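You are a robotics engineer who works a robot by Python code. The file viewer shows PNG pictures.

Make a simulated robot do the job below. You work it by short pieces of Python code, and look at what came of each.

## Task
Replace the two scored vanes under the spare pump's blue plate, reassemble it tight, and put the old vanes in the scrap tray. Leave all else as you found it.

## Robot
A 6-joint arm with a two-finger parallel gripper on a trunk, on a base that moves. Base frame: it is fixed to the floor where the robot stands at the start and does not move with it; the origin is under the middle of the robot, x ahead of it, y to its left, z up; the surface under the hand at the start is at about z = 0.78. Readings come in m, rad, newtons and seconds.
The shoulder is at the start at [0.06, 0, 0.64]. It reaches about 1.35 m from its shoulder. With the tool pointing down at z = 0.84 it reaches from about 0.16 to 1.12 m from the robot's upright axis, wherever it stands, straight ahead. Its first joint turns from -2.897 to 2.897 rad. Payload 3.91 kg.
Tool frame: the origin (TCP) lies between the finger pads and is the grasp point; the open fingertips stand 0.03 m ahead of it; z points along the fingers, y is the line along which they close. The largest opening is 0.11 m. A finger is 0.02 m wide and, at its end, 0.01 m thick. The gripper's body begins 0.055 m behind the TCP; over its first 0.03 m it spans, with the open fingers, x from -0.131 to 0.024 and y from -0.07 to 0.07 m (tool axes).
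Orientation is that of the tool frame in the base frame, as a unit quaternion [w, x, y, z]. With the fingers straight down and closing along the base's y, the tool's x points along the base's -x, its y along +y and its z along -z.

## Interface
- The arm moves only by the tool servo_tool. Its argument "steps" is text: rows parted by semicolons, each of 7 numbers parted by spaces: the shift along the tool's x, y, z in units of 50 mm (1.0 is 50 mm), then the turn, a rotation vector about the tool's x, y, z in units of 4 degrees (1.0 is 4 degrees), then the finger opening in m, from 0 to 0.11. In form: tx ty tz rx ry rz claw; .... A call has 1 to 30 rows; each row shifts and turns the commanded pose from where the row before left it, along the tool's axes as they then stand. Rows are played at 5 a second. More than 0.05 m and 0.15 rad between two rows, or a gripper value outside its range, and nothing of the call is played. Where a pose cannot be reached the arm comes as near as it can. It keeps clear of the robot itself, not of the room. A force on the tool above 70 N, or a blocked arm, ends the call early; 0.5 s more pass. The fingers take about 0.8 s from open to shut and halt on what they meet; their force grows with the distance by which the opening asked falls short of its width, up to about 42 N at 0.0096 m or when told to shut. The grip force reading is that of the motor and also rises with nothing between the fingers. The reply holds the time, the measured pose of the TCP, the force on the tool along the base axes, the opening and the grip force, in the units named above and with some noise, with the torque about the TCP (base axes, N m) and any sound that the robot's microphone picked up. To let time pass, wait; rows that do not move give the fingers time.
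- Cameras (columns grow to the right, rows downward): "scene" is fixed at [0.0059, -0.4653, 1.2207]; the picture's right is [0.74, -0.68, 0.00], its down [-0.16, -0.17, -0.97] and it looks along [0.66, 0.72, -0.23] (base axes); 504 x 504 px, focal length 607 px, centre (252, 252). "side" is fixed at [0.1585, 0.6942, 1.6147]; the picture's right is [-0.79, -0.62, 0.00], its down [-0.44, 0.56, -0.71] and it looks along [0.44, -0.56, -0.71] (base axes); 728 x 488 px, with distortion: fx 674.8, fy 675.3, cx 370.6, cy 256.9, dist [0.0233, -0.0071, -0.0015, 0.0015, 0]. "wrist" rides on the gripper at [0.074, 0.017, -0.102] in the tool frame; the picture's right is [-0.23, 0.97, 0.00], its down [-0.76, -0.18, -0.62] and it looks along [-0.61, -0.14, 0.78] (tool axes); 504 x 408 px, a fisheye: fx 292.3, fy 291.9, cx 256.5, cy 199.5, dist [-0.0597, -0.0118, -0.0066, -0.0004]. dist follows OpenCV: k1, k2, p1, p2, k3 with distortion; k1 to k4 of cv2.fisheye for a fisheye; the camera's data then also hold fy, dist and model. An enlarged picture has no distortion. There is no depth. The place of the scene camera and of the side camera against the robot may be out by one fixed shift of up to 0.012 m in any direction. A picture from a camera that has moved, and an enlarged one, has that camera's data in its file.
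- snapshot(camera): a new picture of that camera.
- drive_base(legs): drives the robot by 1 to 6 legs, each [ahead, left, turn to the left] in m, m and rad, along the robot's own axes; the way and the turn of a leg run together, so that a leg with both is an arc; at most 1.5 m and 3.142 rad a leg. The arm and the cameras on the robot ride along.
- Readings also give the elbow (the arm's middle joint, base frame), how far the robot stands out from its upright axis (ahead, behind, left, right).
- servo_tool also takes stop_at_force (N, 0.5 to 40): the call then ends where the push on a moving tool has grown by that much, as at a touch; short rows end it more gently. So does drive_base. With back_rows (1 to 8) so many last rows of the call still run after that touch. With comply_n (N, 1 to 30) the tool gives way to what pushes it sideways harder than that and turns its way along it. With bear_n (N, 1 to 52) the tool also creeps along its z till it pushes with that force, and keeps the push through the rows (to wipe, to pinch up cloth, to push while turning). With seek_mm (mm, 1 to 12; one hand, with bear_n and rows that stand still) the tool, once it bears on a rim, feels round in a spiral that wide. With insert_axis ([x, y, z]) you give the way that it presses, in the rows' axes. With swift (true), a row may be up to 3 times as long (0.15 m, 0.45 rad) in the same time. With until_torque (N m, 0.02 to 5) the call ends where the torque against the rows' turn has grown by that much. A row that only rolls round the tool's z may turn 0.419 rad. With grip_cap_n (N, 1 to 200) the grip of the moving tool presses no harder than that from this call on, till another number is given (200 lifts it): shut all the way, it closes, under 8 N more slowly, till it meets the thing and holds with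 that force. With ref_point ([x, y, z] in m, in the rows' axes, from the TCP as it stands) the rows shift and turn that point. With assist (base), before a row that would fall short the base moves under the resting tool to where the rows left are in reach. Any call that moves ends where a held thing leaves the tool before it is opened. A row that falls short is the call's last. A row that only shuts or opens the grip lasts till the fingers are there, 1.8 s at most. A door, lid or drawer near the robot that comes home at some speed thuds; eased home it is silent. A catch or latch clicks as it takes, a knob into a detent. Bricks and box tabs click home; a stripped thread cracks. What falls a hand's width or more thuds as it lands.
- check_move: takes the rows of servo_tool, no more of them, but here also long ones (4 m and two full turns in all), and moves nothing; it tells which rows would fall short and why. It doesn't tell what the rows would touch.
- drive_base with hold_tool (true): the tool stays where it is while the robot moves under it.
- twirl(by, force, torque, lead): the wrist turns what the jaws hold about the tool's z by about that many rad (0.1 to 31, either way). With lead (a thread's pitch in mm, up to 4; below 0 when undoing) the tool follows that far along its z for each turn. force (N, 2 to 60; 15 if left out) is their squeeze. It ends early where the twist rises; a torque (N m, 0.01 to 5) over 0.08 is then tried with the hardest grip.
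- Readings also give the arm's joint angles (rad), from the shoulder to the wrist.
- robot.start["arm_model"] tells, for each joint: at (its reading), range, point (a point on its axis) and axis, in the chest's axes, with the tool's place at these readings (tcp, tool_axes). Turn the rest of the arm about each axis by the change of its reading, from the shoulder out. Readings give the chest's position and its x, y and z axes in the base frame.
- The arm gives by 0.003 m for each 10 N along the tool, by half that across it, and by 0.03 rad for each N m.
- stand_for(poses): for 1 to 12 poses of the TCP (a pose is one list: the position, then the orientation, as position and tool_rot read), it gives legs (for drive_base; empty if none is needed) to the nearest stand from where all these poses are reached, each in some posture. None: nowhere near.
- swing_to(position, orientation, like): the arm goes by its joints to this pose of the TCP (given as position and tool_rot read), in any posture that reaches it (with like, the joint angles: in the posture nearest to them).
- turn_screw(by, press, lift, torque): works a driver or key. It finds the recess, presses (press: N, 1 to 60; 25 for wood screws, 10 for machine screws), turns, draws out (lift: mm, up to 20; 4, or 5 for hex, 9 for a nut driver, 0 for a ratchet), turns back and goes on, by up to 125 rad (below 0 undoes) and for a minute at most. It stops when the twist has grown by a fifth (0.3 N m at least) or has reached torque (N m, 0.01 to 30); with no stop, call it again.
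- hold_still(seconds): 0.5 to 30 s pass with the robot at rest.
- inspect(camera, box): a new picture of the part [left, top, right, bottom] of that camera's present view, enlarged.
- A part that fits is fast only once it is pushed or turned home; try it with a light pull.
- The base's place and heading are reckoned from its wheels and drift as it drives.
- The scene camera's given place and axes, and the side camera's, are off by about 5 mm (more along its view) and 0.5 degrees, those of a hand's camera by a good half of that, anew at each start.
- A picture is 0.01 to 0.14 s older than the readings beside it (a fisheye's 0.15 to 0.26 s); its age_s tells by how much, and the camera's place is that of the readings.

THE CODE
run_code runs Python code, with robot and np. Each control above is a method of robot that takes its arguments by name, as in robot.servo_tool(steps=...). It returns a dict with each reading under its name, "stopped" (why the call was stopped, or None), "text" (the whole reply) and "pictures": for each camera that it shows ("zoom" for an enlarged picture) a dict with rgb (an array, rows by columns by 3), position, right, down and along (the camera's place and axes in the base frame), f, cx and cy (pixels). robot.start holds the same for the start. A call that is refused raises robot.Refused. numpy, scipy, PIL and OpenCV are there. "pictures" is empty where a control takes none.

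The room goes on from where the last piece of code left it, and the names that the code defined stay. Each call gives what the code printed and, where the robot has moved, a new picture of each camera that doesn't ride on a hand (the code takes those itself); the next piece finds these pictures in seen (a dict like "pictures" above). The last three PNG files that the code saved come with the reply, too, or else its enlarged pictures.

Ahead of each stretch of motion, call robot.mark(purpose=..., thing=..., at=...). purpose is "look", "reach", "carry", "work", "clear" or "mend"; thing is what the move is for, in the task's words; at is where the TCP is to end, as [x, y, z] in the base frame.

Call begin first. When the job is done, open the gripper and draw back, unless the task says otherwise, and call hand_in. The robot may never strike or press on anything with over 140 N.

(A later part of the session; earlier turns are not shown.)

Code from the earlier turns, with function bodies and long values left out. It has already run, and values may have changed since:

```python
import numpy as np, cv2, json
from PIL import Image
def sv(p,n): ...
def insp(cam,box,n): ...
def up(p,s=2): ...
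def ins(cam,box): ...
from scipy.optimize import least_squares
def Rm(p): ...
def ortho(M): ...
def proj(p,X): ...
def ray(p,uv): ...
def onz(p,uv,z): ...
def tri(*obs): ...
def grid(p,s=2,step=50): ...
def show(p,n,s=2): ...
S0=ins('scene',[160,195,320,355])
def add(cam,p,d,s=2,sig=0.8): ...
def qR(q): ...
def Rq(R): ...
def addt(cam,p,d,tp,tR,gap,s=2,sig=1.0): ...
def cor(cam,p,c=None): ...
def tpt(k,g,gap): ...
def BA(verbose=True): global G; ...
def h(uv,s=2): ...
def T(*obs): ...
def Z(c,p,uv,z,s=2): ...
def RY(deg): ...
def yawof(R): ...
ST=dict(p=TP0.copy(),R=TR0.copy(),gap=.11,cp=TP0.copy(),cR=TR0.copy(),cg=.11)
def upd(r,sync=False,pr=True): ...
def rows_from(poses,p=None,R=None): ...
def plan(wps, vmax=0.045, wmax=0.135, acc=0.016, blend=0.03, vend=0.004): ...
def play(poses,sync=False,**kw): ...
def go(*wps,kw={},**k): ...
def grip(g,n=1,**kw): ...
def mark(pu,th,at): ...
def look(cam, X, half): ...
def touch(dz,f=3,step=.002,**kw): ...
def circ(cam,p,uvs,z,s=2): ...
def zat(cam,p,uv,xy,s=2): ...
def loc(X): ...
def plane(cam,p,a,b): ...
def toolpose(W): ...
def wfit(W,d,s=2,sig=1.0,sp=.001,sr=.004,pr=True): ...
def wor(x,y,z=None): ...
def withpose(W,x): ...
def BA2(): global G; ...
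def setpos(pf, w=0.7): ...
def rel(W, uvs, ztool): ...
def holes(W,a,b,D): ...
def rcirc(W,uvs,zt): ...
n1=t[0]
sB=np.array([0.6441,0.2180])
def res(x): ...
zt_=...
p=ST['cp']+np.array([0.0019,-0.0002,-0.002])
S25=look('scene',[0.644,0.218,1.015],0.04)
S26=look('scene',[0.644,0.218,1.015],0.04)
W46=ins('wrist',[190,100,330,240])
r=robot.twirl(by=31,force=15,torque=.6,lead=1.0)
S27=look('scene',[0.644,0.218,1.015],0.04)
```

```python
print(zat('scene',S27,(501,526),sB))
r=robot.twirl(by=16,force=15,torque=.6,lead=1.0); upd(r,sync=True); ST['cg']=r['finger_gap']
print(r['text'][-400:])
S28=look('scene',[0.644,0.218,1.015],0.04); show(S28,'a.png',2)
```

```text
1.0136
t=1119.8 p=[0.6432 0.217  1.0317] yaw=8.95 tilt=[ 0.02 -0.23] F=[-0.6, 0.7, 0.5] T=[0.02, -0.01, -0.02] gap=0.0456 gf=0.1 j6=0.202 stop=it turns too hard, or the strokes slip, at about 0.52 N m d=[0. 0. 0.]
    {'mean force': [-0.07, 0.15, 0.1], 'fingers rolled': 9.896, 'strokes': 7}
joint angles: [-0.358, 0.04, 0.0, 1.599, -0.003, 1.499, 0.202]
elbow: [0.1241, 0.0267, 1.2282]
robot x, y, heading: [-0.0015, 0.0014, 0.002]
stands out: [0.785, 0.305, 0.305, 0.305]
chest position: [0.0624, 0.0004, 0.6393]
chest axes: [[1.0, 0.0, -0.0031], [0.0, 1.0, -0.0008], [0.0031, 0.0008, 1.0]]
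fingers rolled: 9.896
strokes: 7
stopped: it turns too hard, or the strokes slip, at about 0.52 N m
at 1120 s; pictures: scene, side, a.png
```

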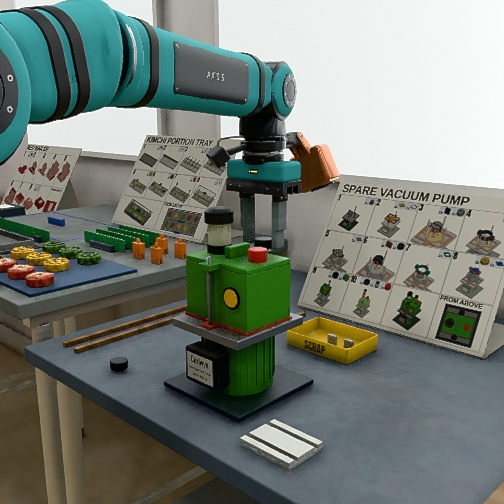

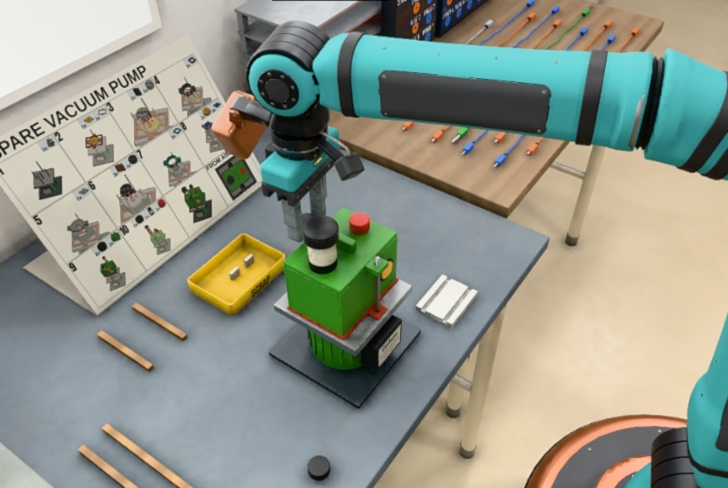

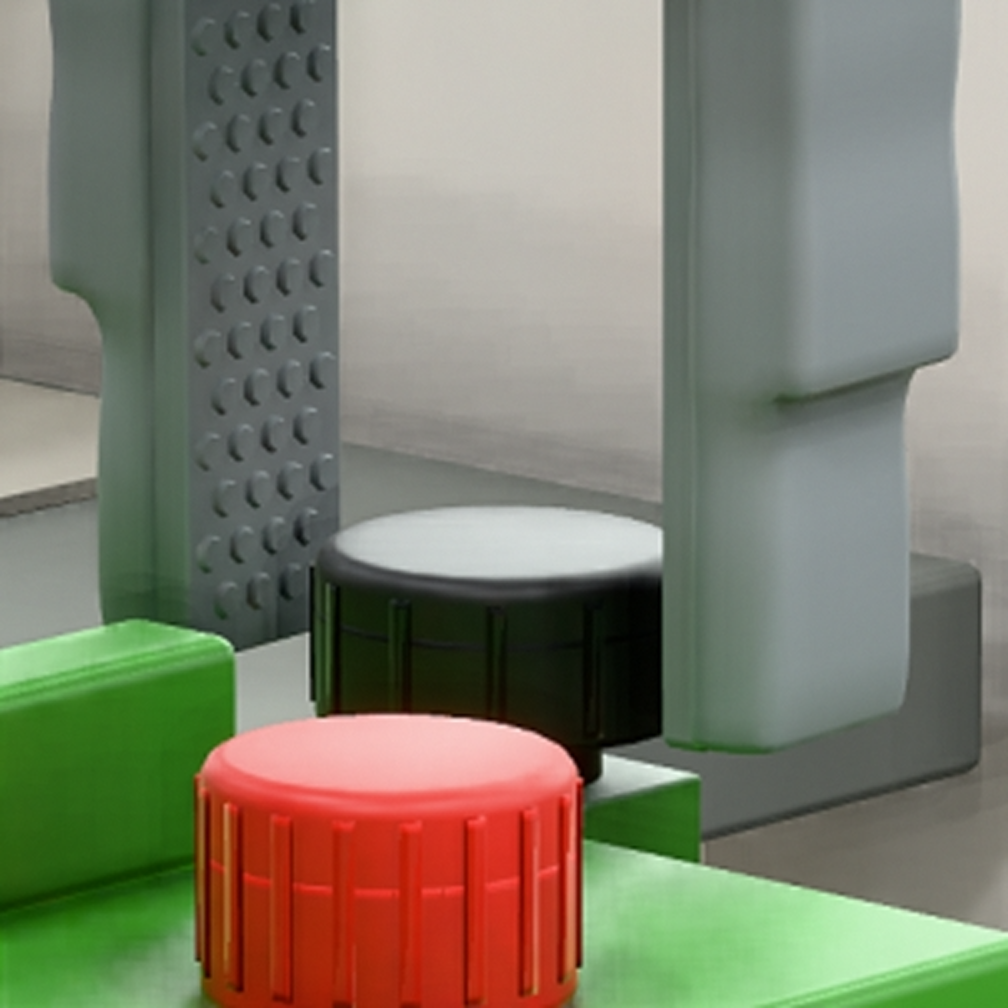

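```python
print(zat('scene',S28,(501,541),sB))
Sx=ins('scene',[160,195,320,355])
a=up(S0,2); b=up(Sx,2)
def crop(im,cx,cy,w=90,k=5): return np.array(Image.fromarray(im[cy-w:cy+w,cx-w:cx+w]).resize((2*w*k//2*1,2*w*k//2*1),Image.BICUBIC))
row=np.concatenate([crop(a,652,300,70,8),crop(b,652,300,70,8)],1)
Image.fromarray(row).save('a.png'); show(S0,'b.png',2); show(Sx,'c.png',2)
```

```text
1.0124
at 1120 s; pictures: a.png, b.png, c.png
```

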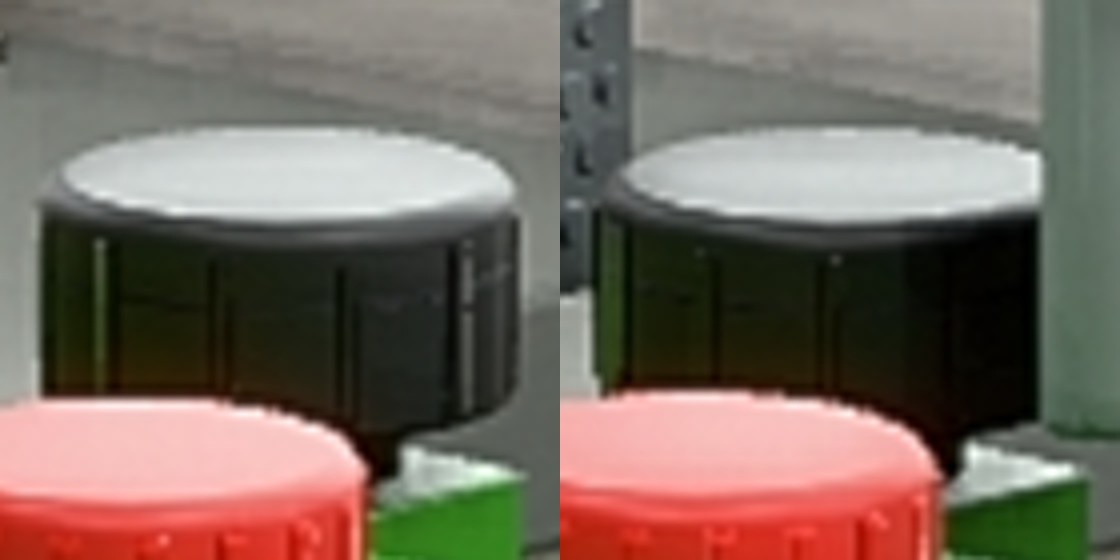

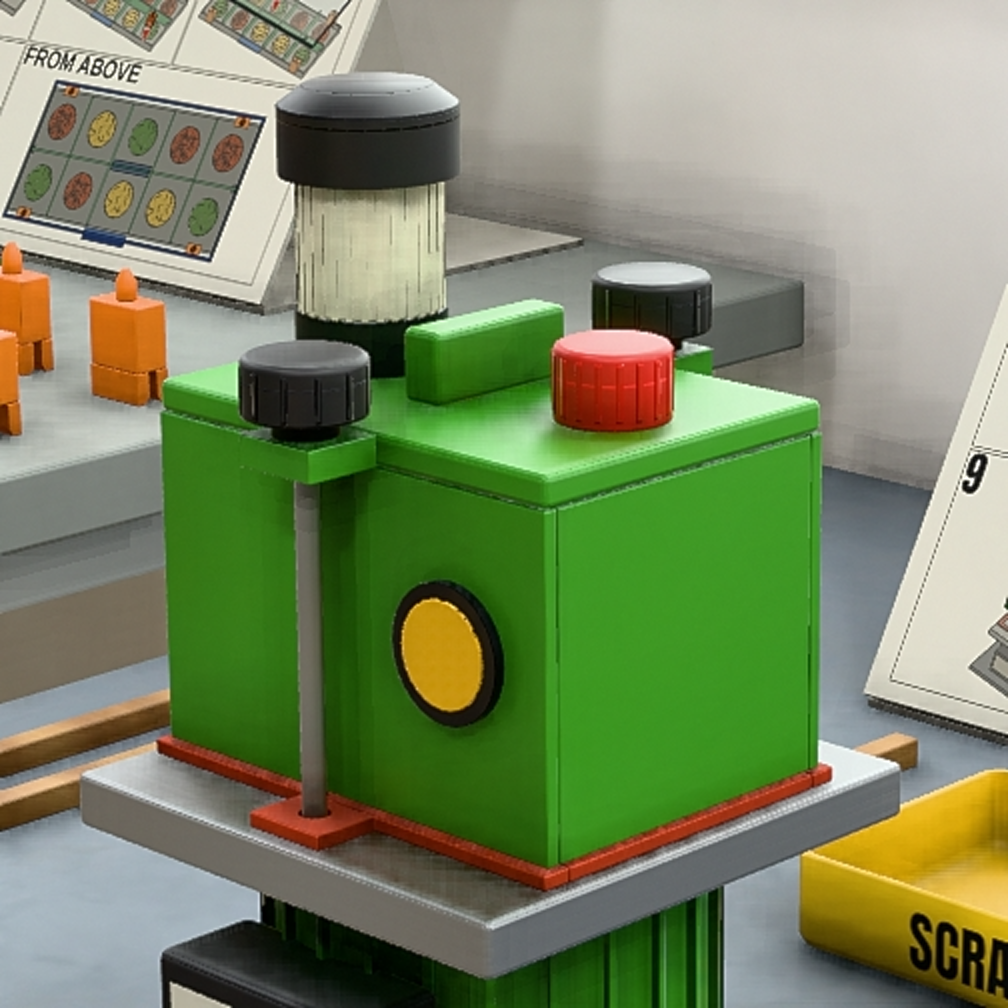

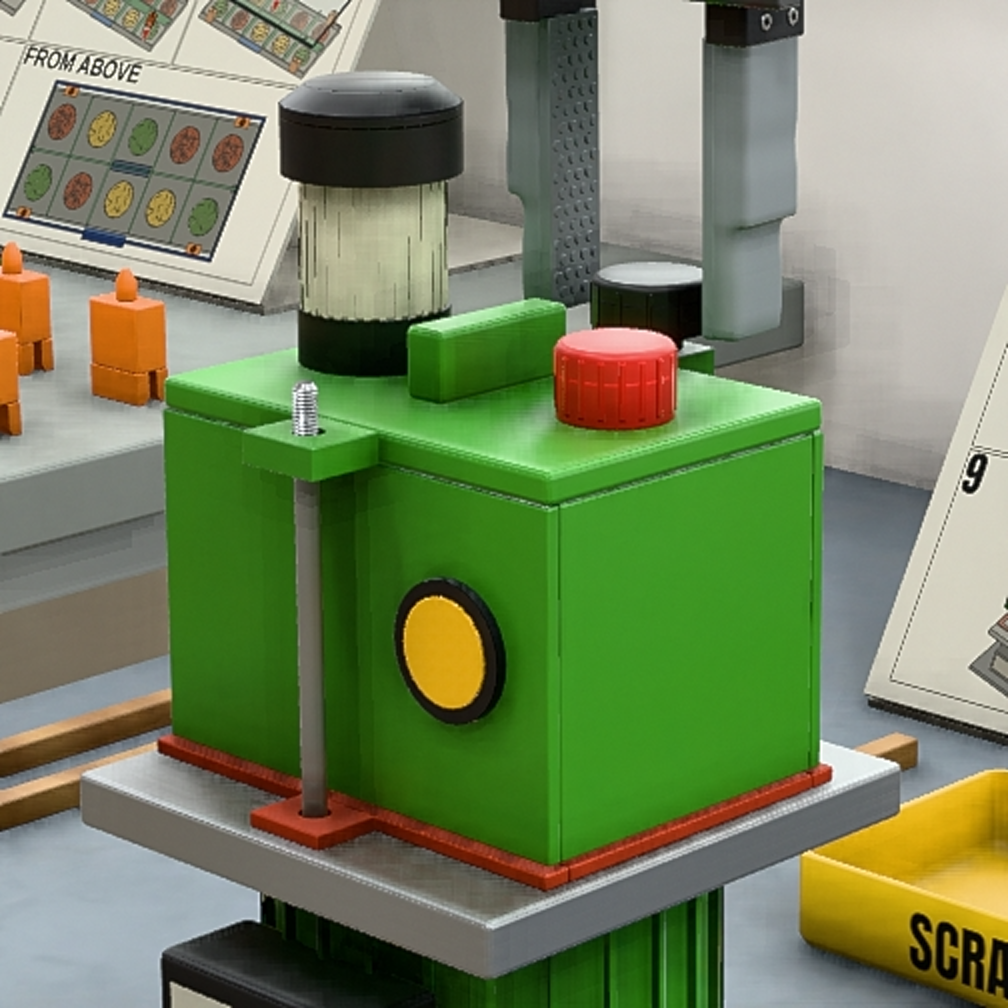

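```python
mark('reach','black nut',[n1[0],n1[1],0.815])
p=ST['cp'].copy()
go(([p[0],p[1],1.125],6,0.0455),([0.56,0.32,1.125],3.3,0.044),([n1[0],n1[1],1.06],3.3,0.044),([n1[0],n1[1],0.840],3.3,0.044),blend=.035)
r=robot.hold_still(seconds=.5); upd(r)
W47=ins('wrist',[190,90,330,230]); W47['tp']=ST['p'].copy(); W47['tR']=ST['R'].copy(); show(W47,'a.png',2)
S=look('scene',[n1[0],n1[1],0.805],0.05); show(S,'b.png',2)
```

```text
t=1123.8 p=[0.4808 0.3985 0.8391] yaw=3.32 tilt=[0.23 0.12] F=[-0.4, -0.1, 0.2] T=[-0.05, 0.02, 0.02] gap=0.0445 gf=0.1 j6=0.702 stop=None d=[ 0.8 -0.8 -0.9]
    {"joints allow a turn about the tool's z of": [2.269, -3.665]}
t=1124.3 p=[0.4808 0.3986 0.8391] yaw=3.32 tilt=[0.23 0.12] F=[-0.1, 0.2, -0.3] T=[0.01, 0.0, -0.02] gap=0.0445 gf=0.1 j6=0.702 stop=None d=[ 0.8 -0.7 -0.9]
    {'mean force': [0.39, -0.11, -0.09]}
at 1124 s; pictures: scene, side, a.png, b.png
```

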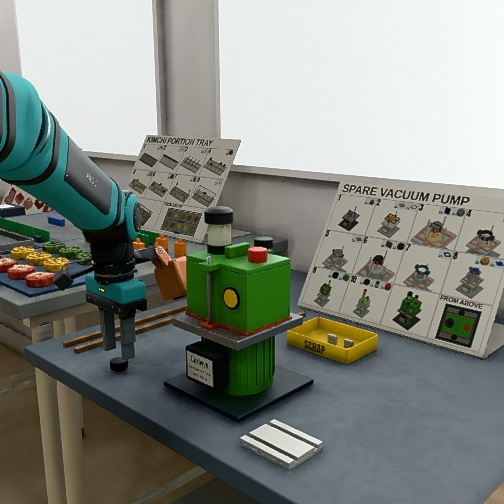

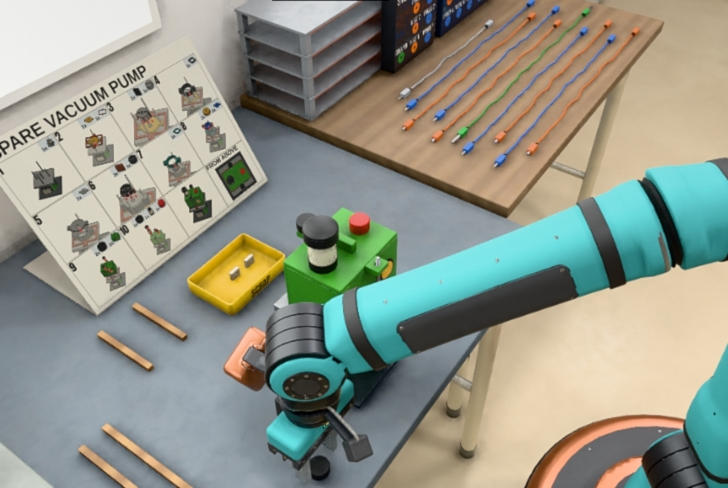

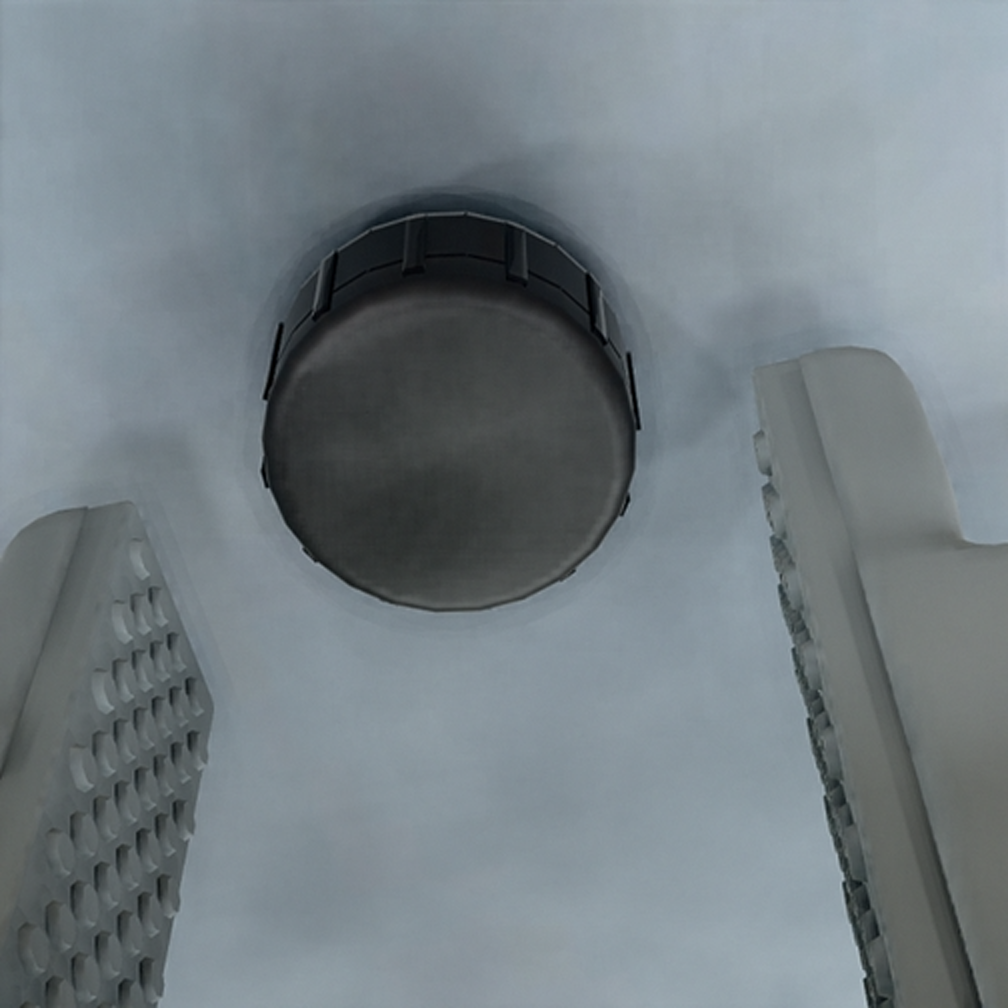

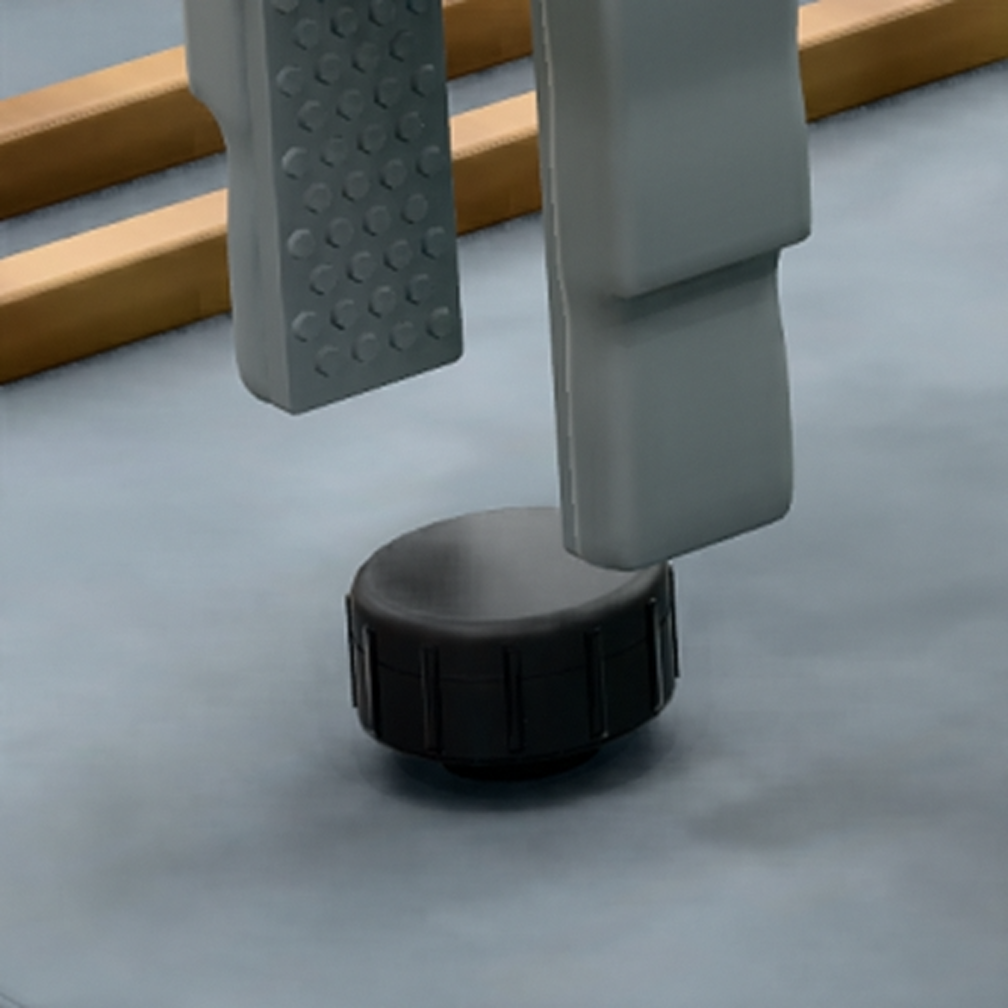

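```python
uv=[(264,440),(287,525),(353,588),(440,611),(527,597),(596,547),(634,465)]
for zt in (0.0405,0.0418,0.043):
    c,rad=rcirc(W47,uv,zt); print(zt,c*1000,rad*1000, ST['p']+ST['R']@np.r_[c,zt])
print(Z('scene',S,(294,413),0.8095),Z('scene',S,(461,358),0.8095),Z('scene',S,(566,548),0.8095))
```

```text
0.0405 [ 2.3694 -1.0073] 14.541502041269746 [0.4787 0.3975 0.7986]
0.0418 [ 1.6955 -1.1964] 14.680567610917457 [0.4793 0.3974 0.7973]
0.043 [ 1.0734 -1.371 ] 14.808935829053791 [0.48   0.3973 0.7961]
[0.4714 0.4234 0.8095] [0.4901 0.4243 0.8095] [0.4739 0.3774 0.8095]
at 1124 s; pictures: none, as the robot has not moved
```

```python
p=ST['cp']+np.array([-0.0013,-0.0011,0]); p[2]=0.8148
go((p,3.3,0.040),vmax=.012,acc=.006)
grip(0,1,grip_cap_n=25)
r=robot.hold_still(seconds=.5); upd(r)
W48=ins('wrist',[190,130,330,270]); W48['tp']=ST['p'].copy(); W48['tR']=ST['R'].copy(); show(W48,'a.png',2)
```

```text
t=1126.1 p=[0.4807 0.3991 0.814 ] yaw=3.32 tilt=[0.11 0.  ] F=[0.2, 0.5, -0.8] T=[-0.02, 0.01, -0.01] gap=0.0396 gf=0.0 j6=0.703 stop=None d=[ 2.   0.9 -0.8]
    {"joints allow a turn about the tool's z of": [2.269, -3.665]}
t=1127.3 p=[0.4805 0.3988 0.8137] yaw=3.32 tilt=[-0.12  0.11] F=[-0.6, 0.1, 1.5] T=[0.0, 0.0, 0.02] gap=0.0291 gf=24.7 j6=0.702 stop=None d=[ 1.8  0.6 -1.1]
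    {'mean force': [0.26, 0.07, 0.61], "joints allow a turn about the tool's z of": [2.269, -3.665]}
t=1127.8 p=[0.4805 0.3988 0.8137] yaw=3.32 tilt=[-0.11 -0.  ] F=[0.8, 0.4, 0.9] T=[-0.01, 0.0, 0.0] gap=0.0291 gf=24.4 j6=0.702 stop=None d=[ 1.8  0.6 -1.1]
    {'mean force': [-0.07, 0.43, 1.1]}
at 1128 s; pictures: scene, side, a.png
```

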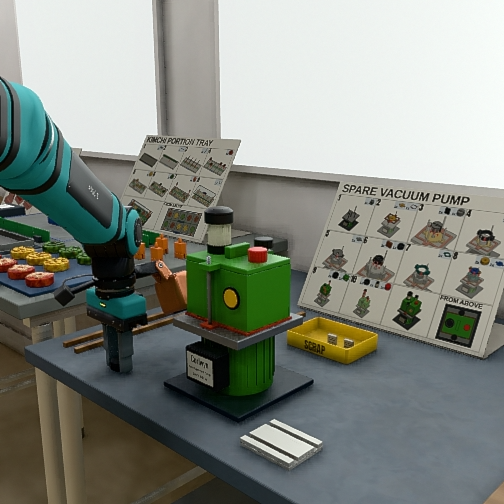

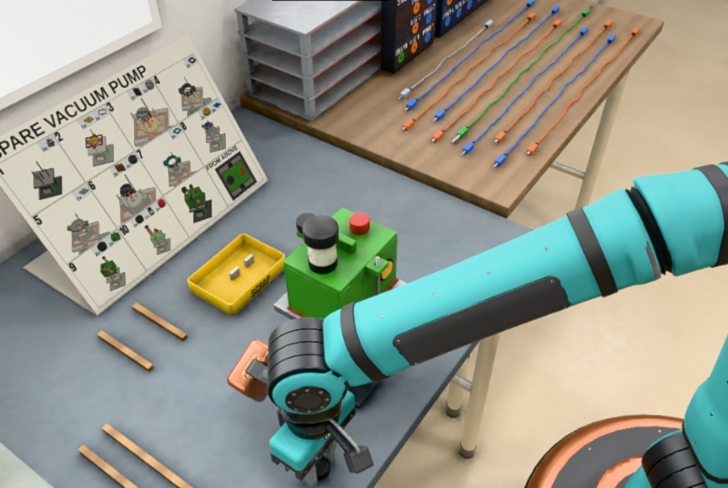

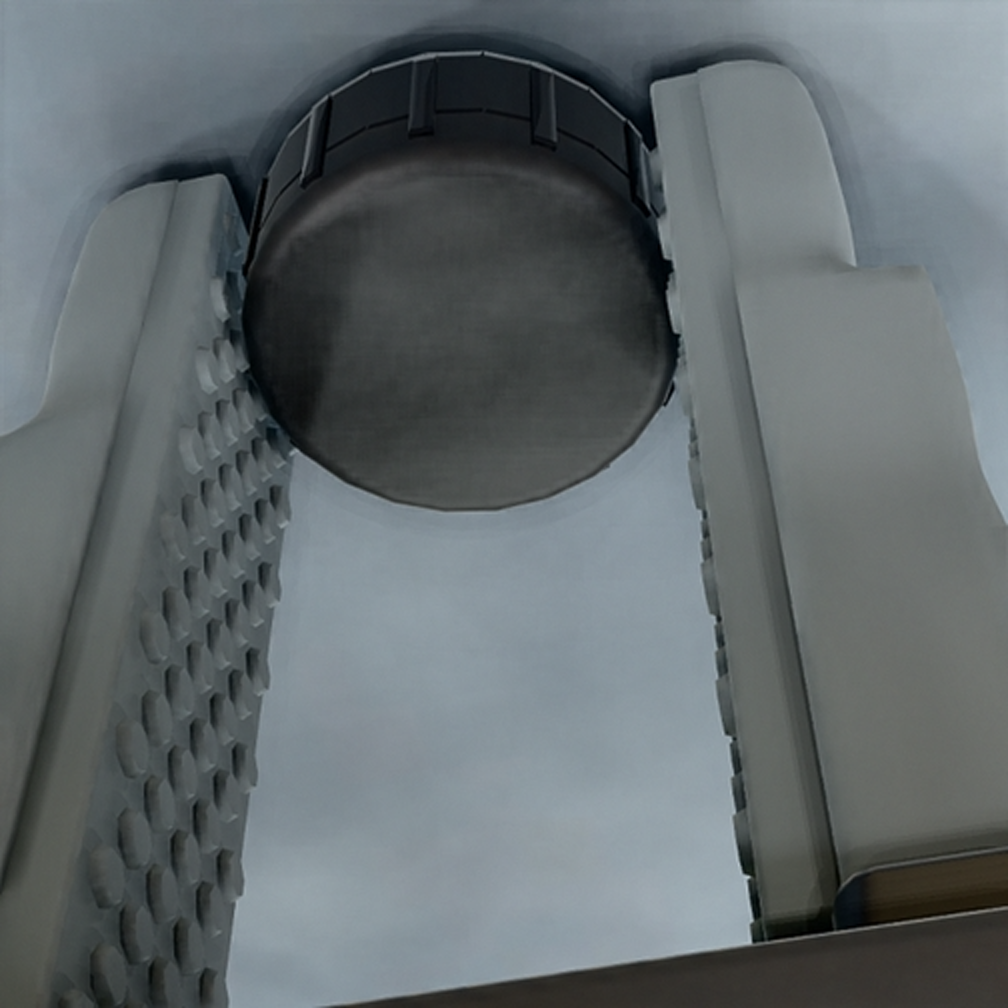

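```python
uv=[(244,318),(262,402),(322,466),(400,503),(482,511),(560,492),(627,447),(672,380)]
for zt in (0.015,0.0162,0.0175):
    c,rad=rcirc(W48,uv,zt); print(zt,c*1000,rad*1000)
c,rad=rcirc(W48,uv,0.0162)
sF=np.array([0.5289,0.2110])
off=(RY(3.3)@np.r_[c,0])[:2]; tgt=np.r_[sF-off,1.0445]; print(tgt)
mark('carry','black nut',[tgt[0],tgt[1],1.031])
p=ST['cp'].copy()
go(([p[0],p[1],1.06],3.3,0),([tgt[0],tgt[1],1.08],3.3,0),(tgt,3.3,0),blend=.04)
r=robot.hold_still(seconds=.5); upd(r)
S29=look('scene',[0.5289,0.211,1.015],0.04); show(S29,'a.png',2)
D29=look('side',[0.5289,0.211,1.015],0.06); show(D29,'b.png',2)
W49=ins('wrist',[190,100,330,240]); W49['tp']=ST['p'].copy(); W49['tR']=ST['R'].copy(); show(W49,'c.png',2)
```

```text
0.015 [1.6101 0.1862] 14.389018170480309
0.0162 [ 0.8361 -0.0157] 14.545370215640938
0.0175 [-0.0024 -0.2344] 14.714751597898292
[0.5297 0.2111 1.0445]
t=1131.1 p=[0.5331 0.2113 1.0437] yaw=3.21 tilt=[-0.12  0.23] F=[0.3, 0.4, -0.5] T=[0.02, 0.04, 0.01] gap=0.0291 gf=25.0 j6=0.363 stop=None d=[ 3.4  0.2 -0.8]
    {"joints allow a turn about the tool's z of": [2.618, -3.316]}
t=1131.6 p=[0.5331 0.2113 1.0435] yaw=3.21 tilt=[-0.12  0.23] F=[0.7, 0.0, -0.6] T=[0.02, 0.03, 0.03] gap=0.0291 gf=24.7 j6=0.365 stop=None d=[ 3.4  0.2 -1. ]
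    {'mean force': [-0.18, 0.18, -0.26]}
at 1132 s; pictures: scene, side, a.png, b.png, c.png
```

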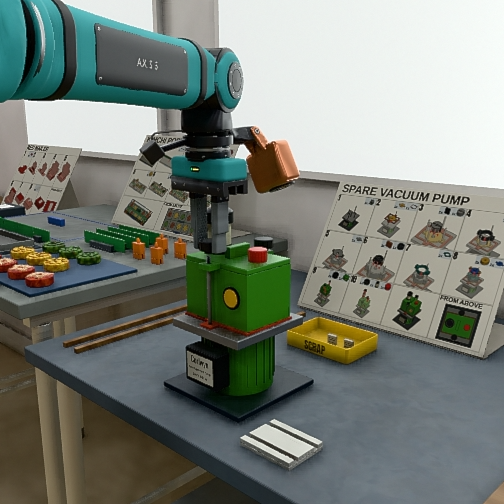

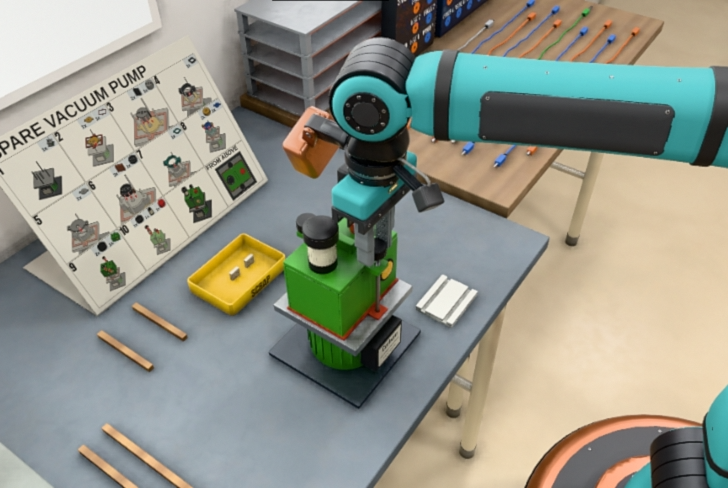

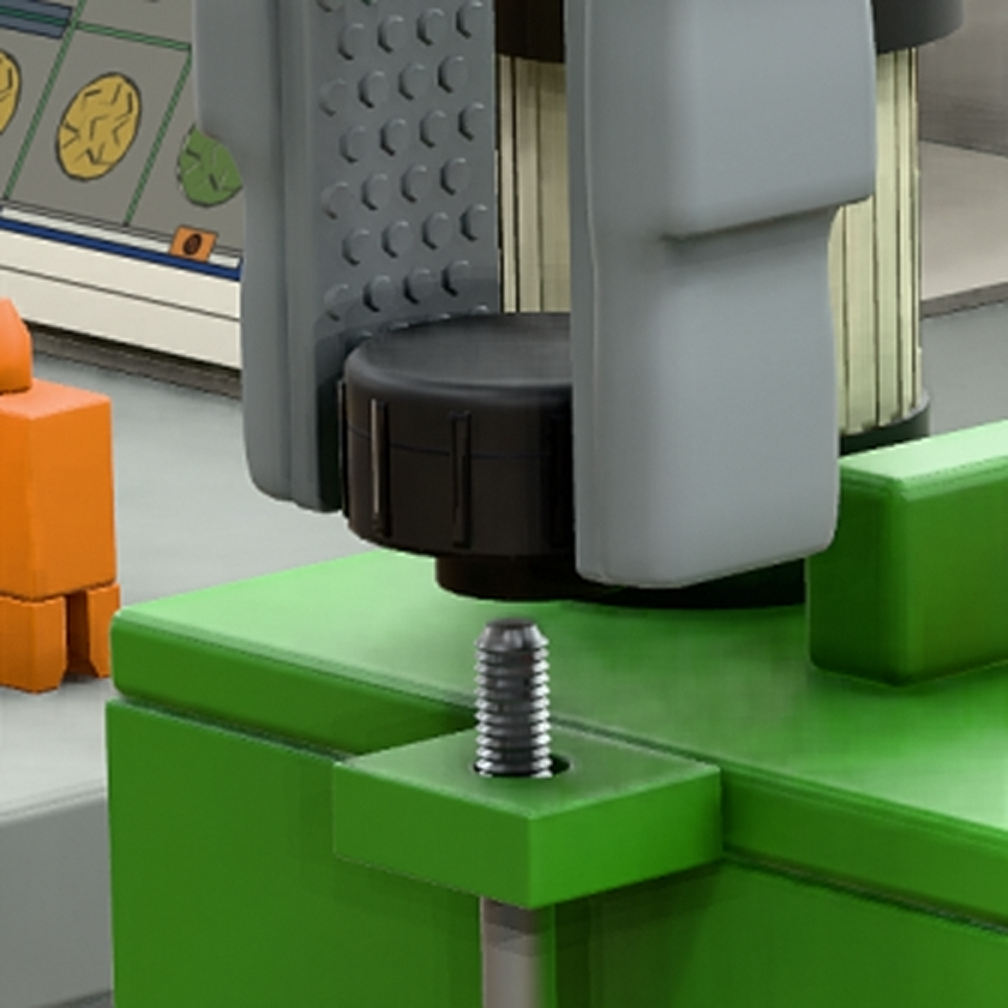

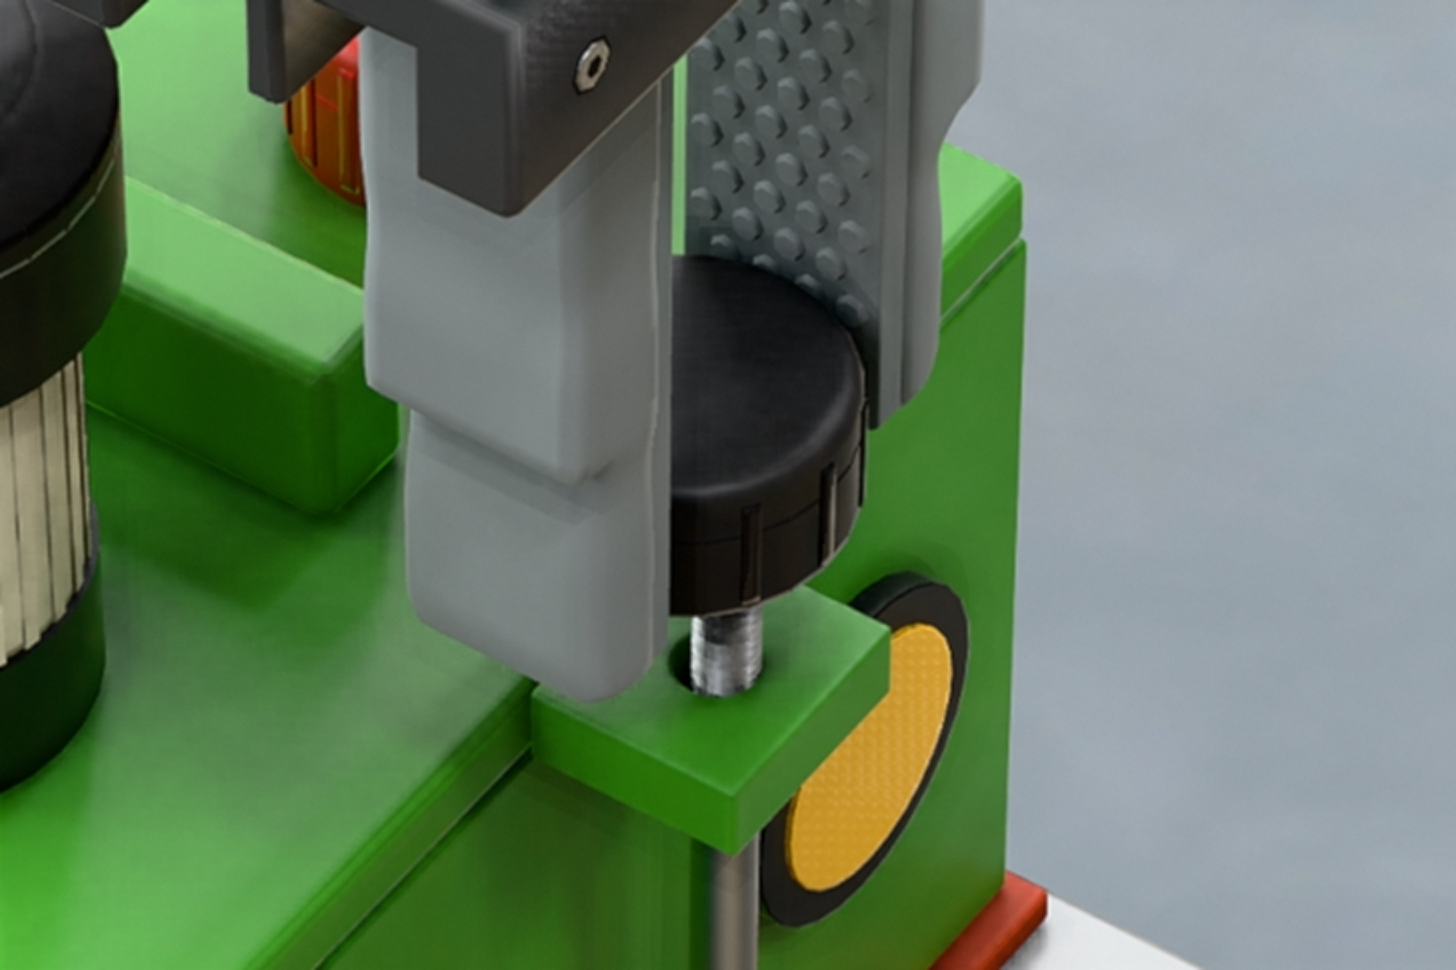

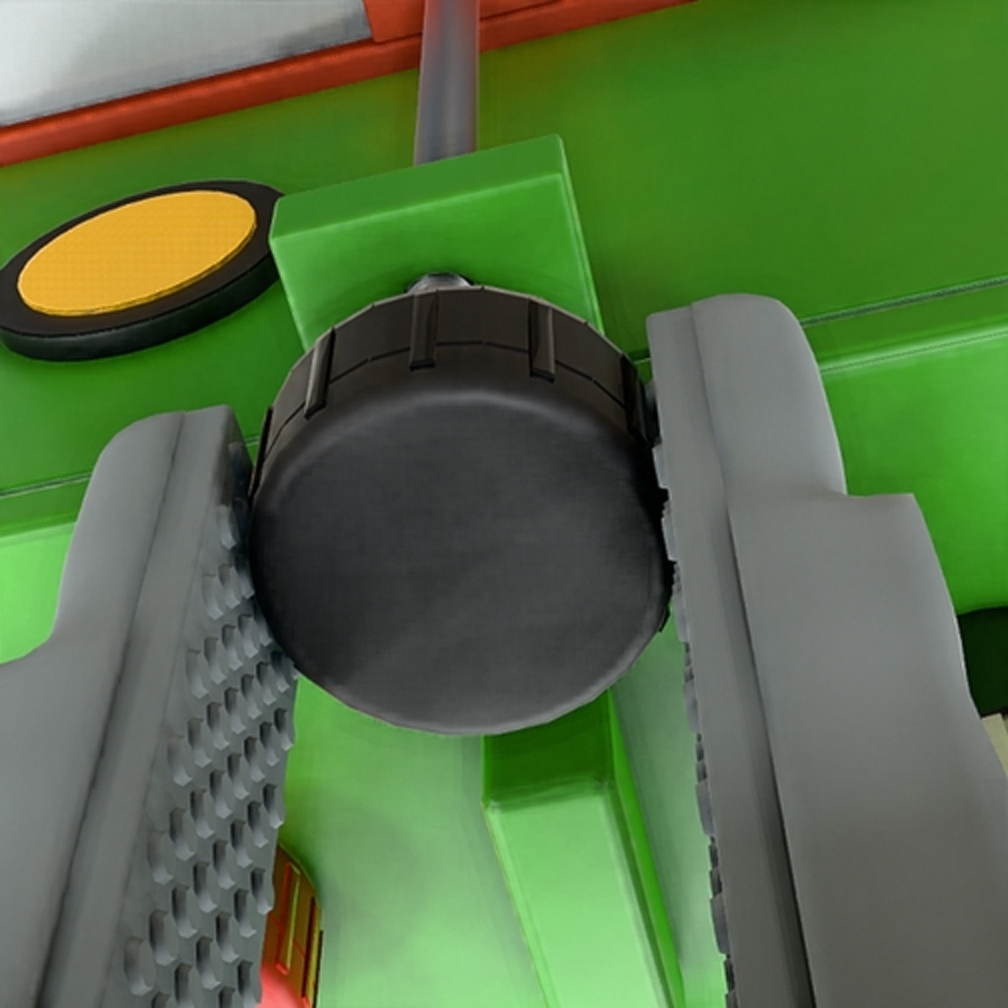

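```python
qs=cor('scene',S29); qd=cor('side',D29)
print('stud proj', proj(qs,np.r_[sF,1.0056])*2, proj(qd,np.r_[sF,0.9938])*2)
print('z collar', zat('scene',S29,(536,581),[0.532,0.211]), 'z top', zat('scene',S29,(533,349),[0.532,0.211]))
def res(x):
    o,d=ray(qs,h((536.5,581),2)); n=np.array([d[1],-d[0]]); n/=np.linalg.norm(n)
    out=[3*np.dot(x[:2]-o[:2],n)]
    for uv in [(680,255),(745,262),(803,287),(848,330),(866,385)]:
        P=Z('side',D29,uv,zt_); out.append(np.linalg.norm(P[:2]-x[:2])-0.0146)
    return np.array(out)*1000
for zt_ in (1.026,1.027,1.028):
    s=least_squares(res,[0.532,0.211],x_scale=.001); print(zt_,s.x,(s.x-sF)*1000,s.fun.round(2))
print('tool-based',ST['p']+ST['R']@np.r_[c,0.0162])
print(rel(W49,[(273,236),(563,173)],ST['p'][2]-0.9938)*1000)
```

```text
stud proj [[512.8436 625.0867]] [[724.6262 664.737 ]]
z collar 1.0087 z top 1.0277
1.026 [0.5322 0.2121] [3.3438 1.0636] [ 0.13  0.25  0.2  -0.02 -0.14 -0.01]
1.027 [0.5325 0.2126] [3.5707 1.6122] [-0.36 -0.52 -0.34 -0.24  0.02  0.52]
1.028 [0.5327 0.2132] [3.7978 2.1513] [-0.82 -1.28 -0.85 -0.42  0.23  1.08]
tool-based [0.5322 0.2113 1.0273]
[[ 13.0981 -12.8483  49.7   ]
 [ 12.9833  10.5325  49.7   ]]
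at 1132 s; pictures: none, as the robot has not moved
```

```python
p=ST['cp']+np.array([-0.0031,-0.0009,-0.0005])
play([(p,ST['cR'],0)]*2)
S30=look('scene',[0.5289,0.211,1.015],0.04); show(S30,'a.png',2)
D30=look('side',[0.5289,0.211,1.015],0.06); show(D30,'b.png',2)
```

```text
t=1132.1 p=[0.5301 0.2109 1.0411] yaw=3.09 tilt=[-0.    0.11] F=[0.4, 0.5, -0.8] T=[-0.01, -0.02, -0.04] gap=0.0291 gf=24.2 j6=0.365 stop=None d=[ 3.5  0.7 -2.9]
    {"joints allow a turn about the tool's z of": [2.618, -3.316]}
at 1132 s; pictures: scene, side, a.png, b.png
```

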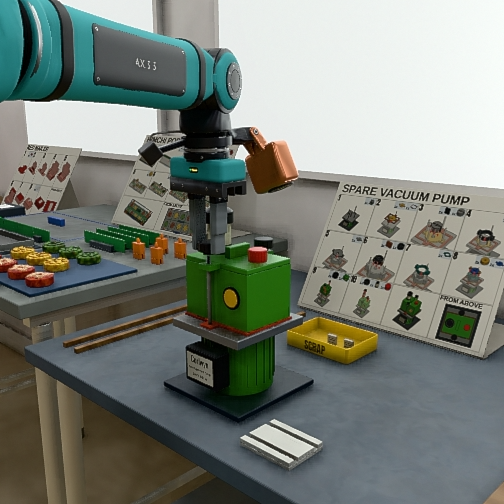

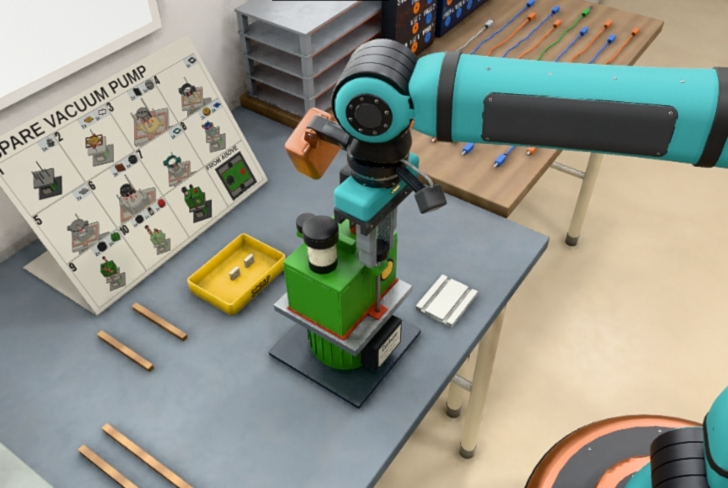

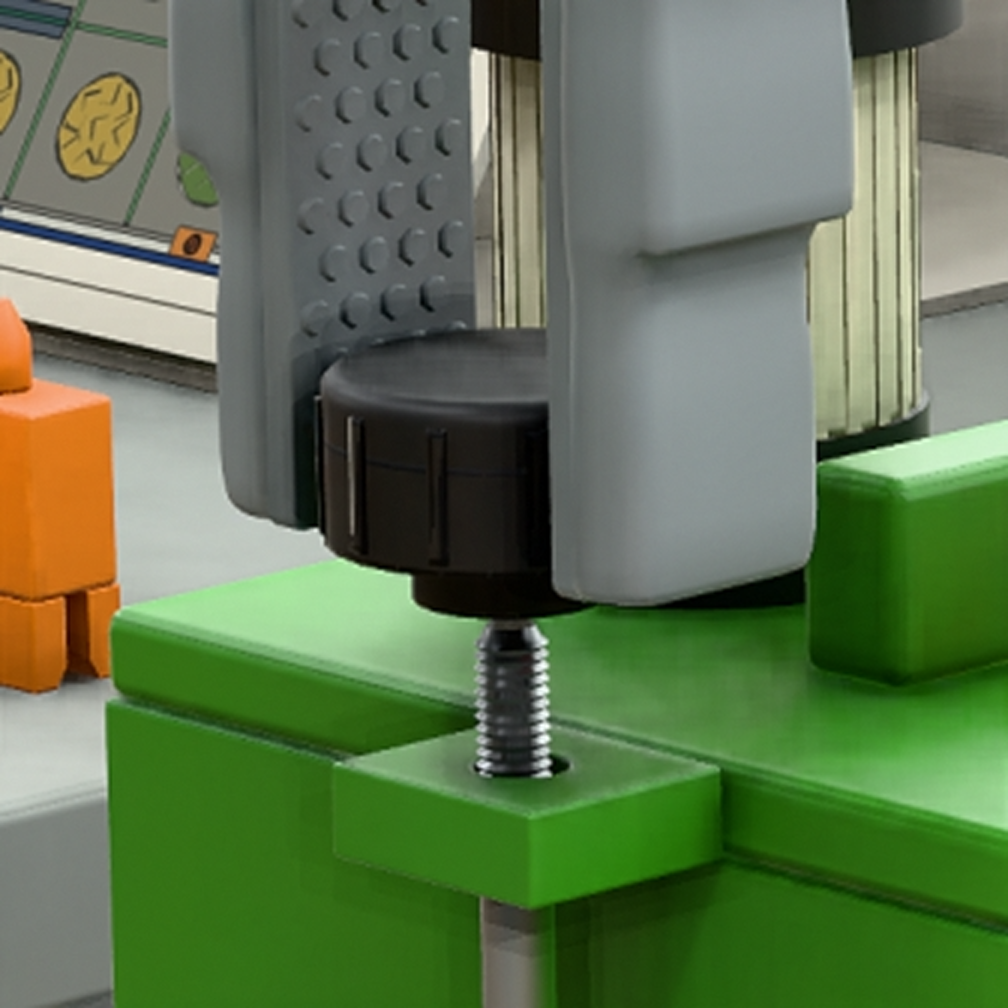

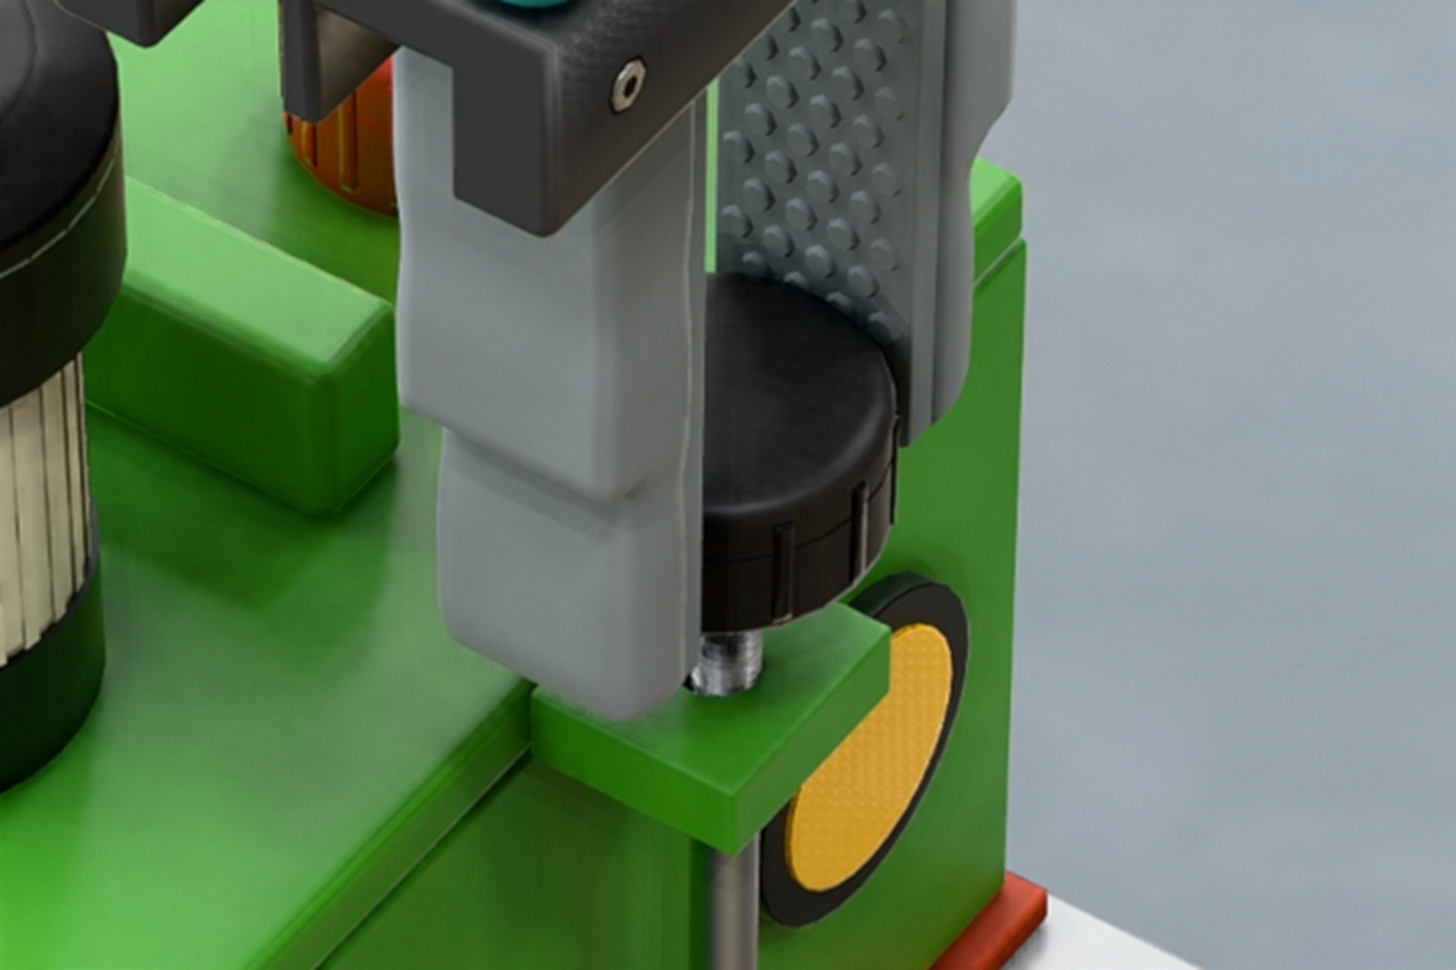

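```python
r=touch(-0.015,f=5,step=.0015)
r=robot.hold_still(seconds=.5); upd(r)
S31=look('scene',[0.5289,0.211,1.015],0.04); show(S31,'a.png',2)
```

```text
t=1134.3 p=[0.5304 0.2098 1.0323] yaw=3.21 tilt=[ 0.12 -0.11] F=[1.5, -1.4, 0.1] T=[-0.08, 0.02, -0.02] gap=0.0291 gf=24.6 j6=0.367 stop=stopped in row 9: the force on the tool changed by as much as was asked; the commanded pose now lies on the row's line, as far along as the tool got d=[0. 0. 0.]
    {"joints allow a turn about the tool's z of": [2.618, -3.316], 'stopped in row 9': "the force on the tool changed by as much as was asked; the commanded pose now lies on the row's line, as far along as the tool got"}
t=1134.9 p=[0.5304 0.2098 1.0323] yaw=3.21 tilt=[ 0.12 -0.11] F=[2.1, -1.8, 0.6] T=[-0.06, 0.02, -0.02] gap=0.0291 gf=24.6 j6=0.367 stop=None d=[0. 0. 0.]
    {'mean force': [1.77, -2.02, 0.35]}
at 1135 s; pictures: scene, side, a.png
```

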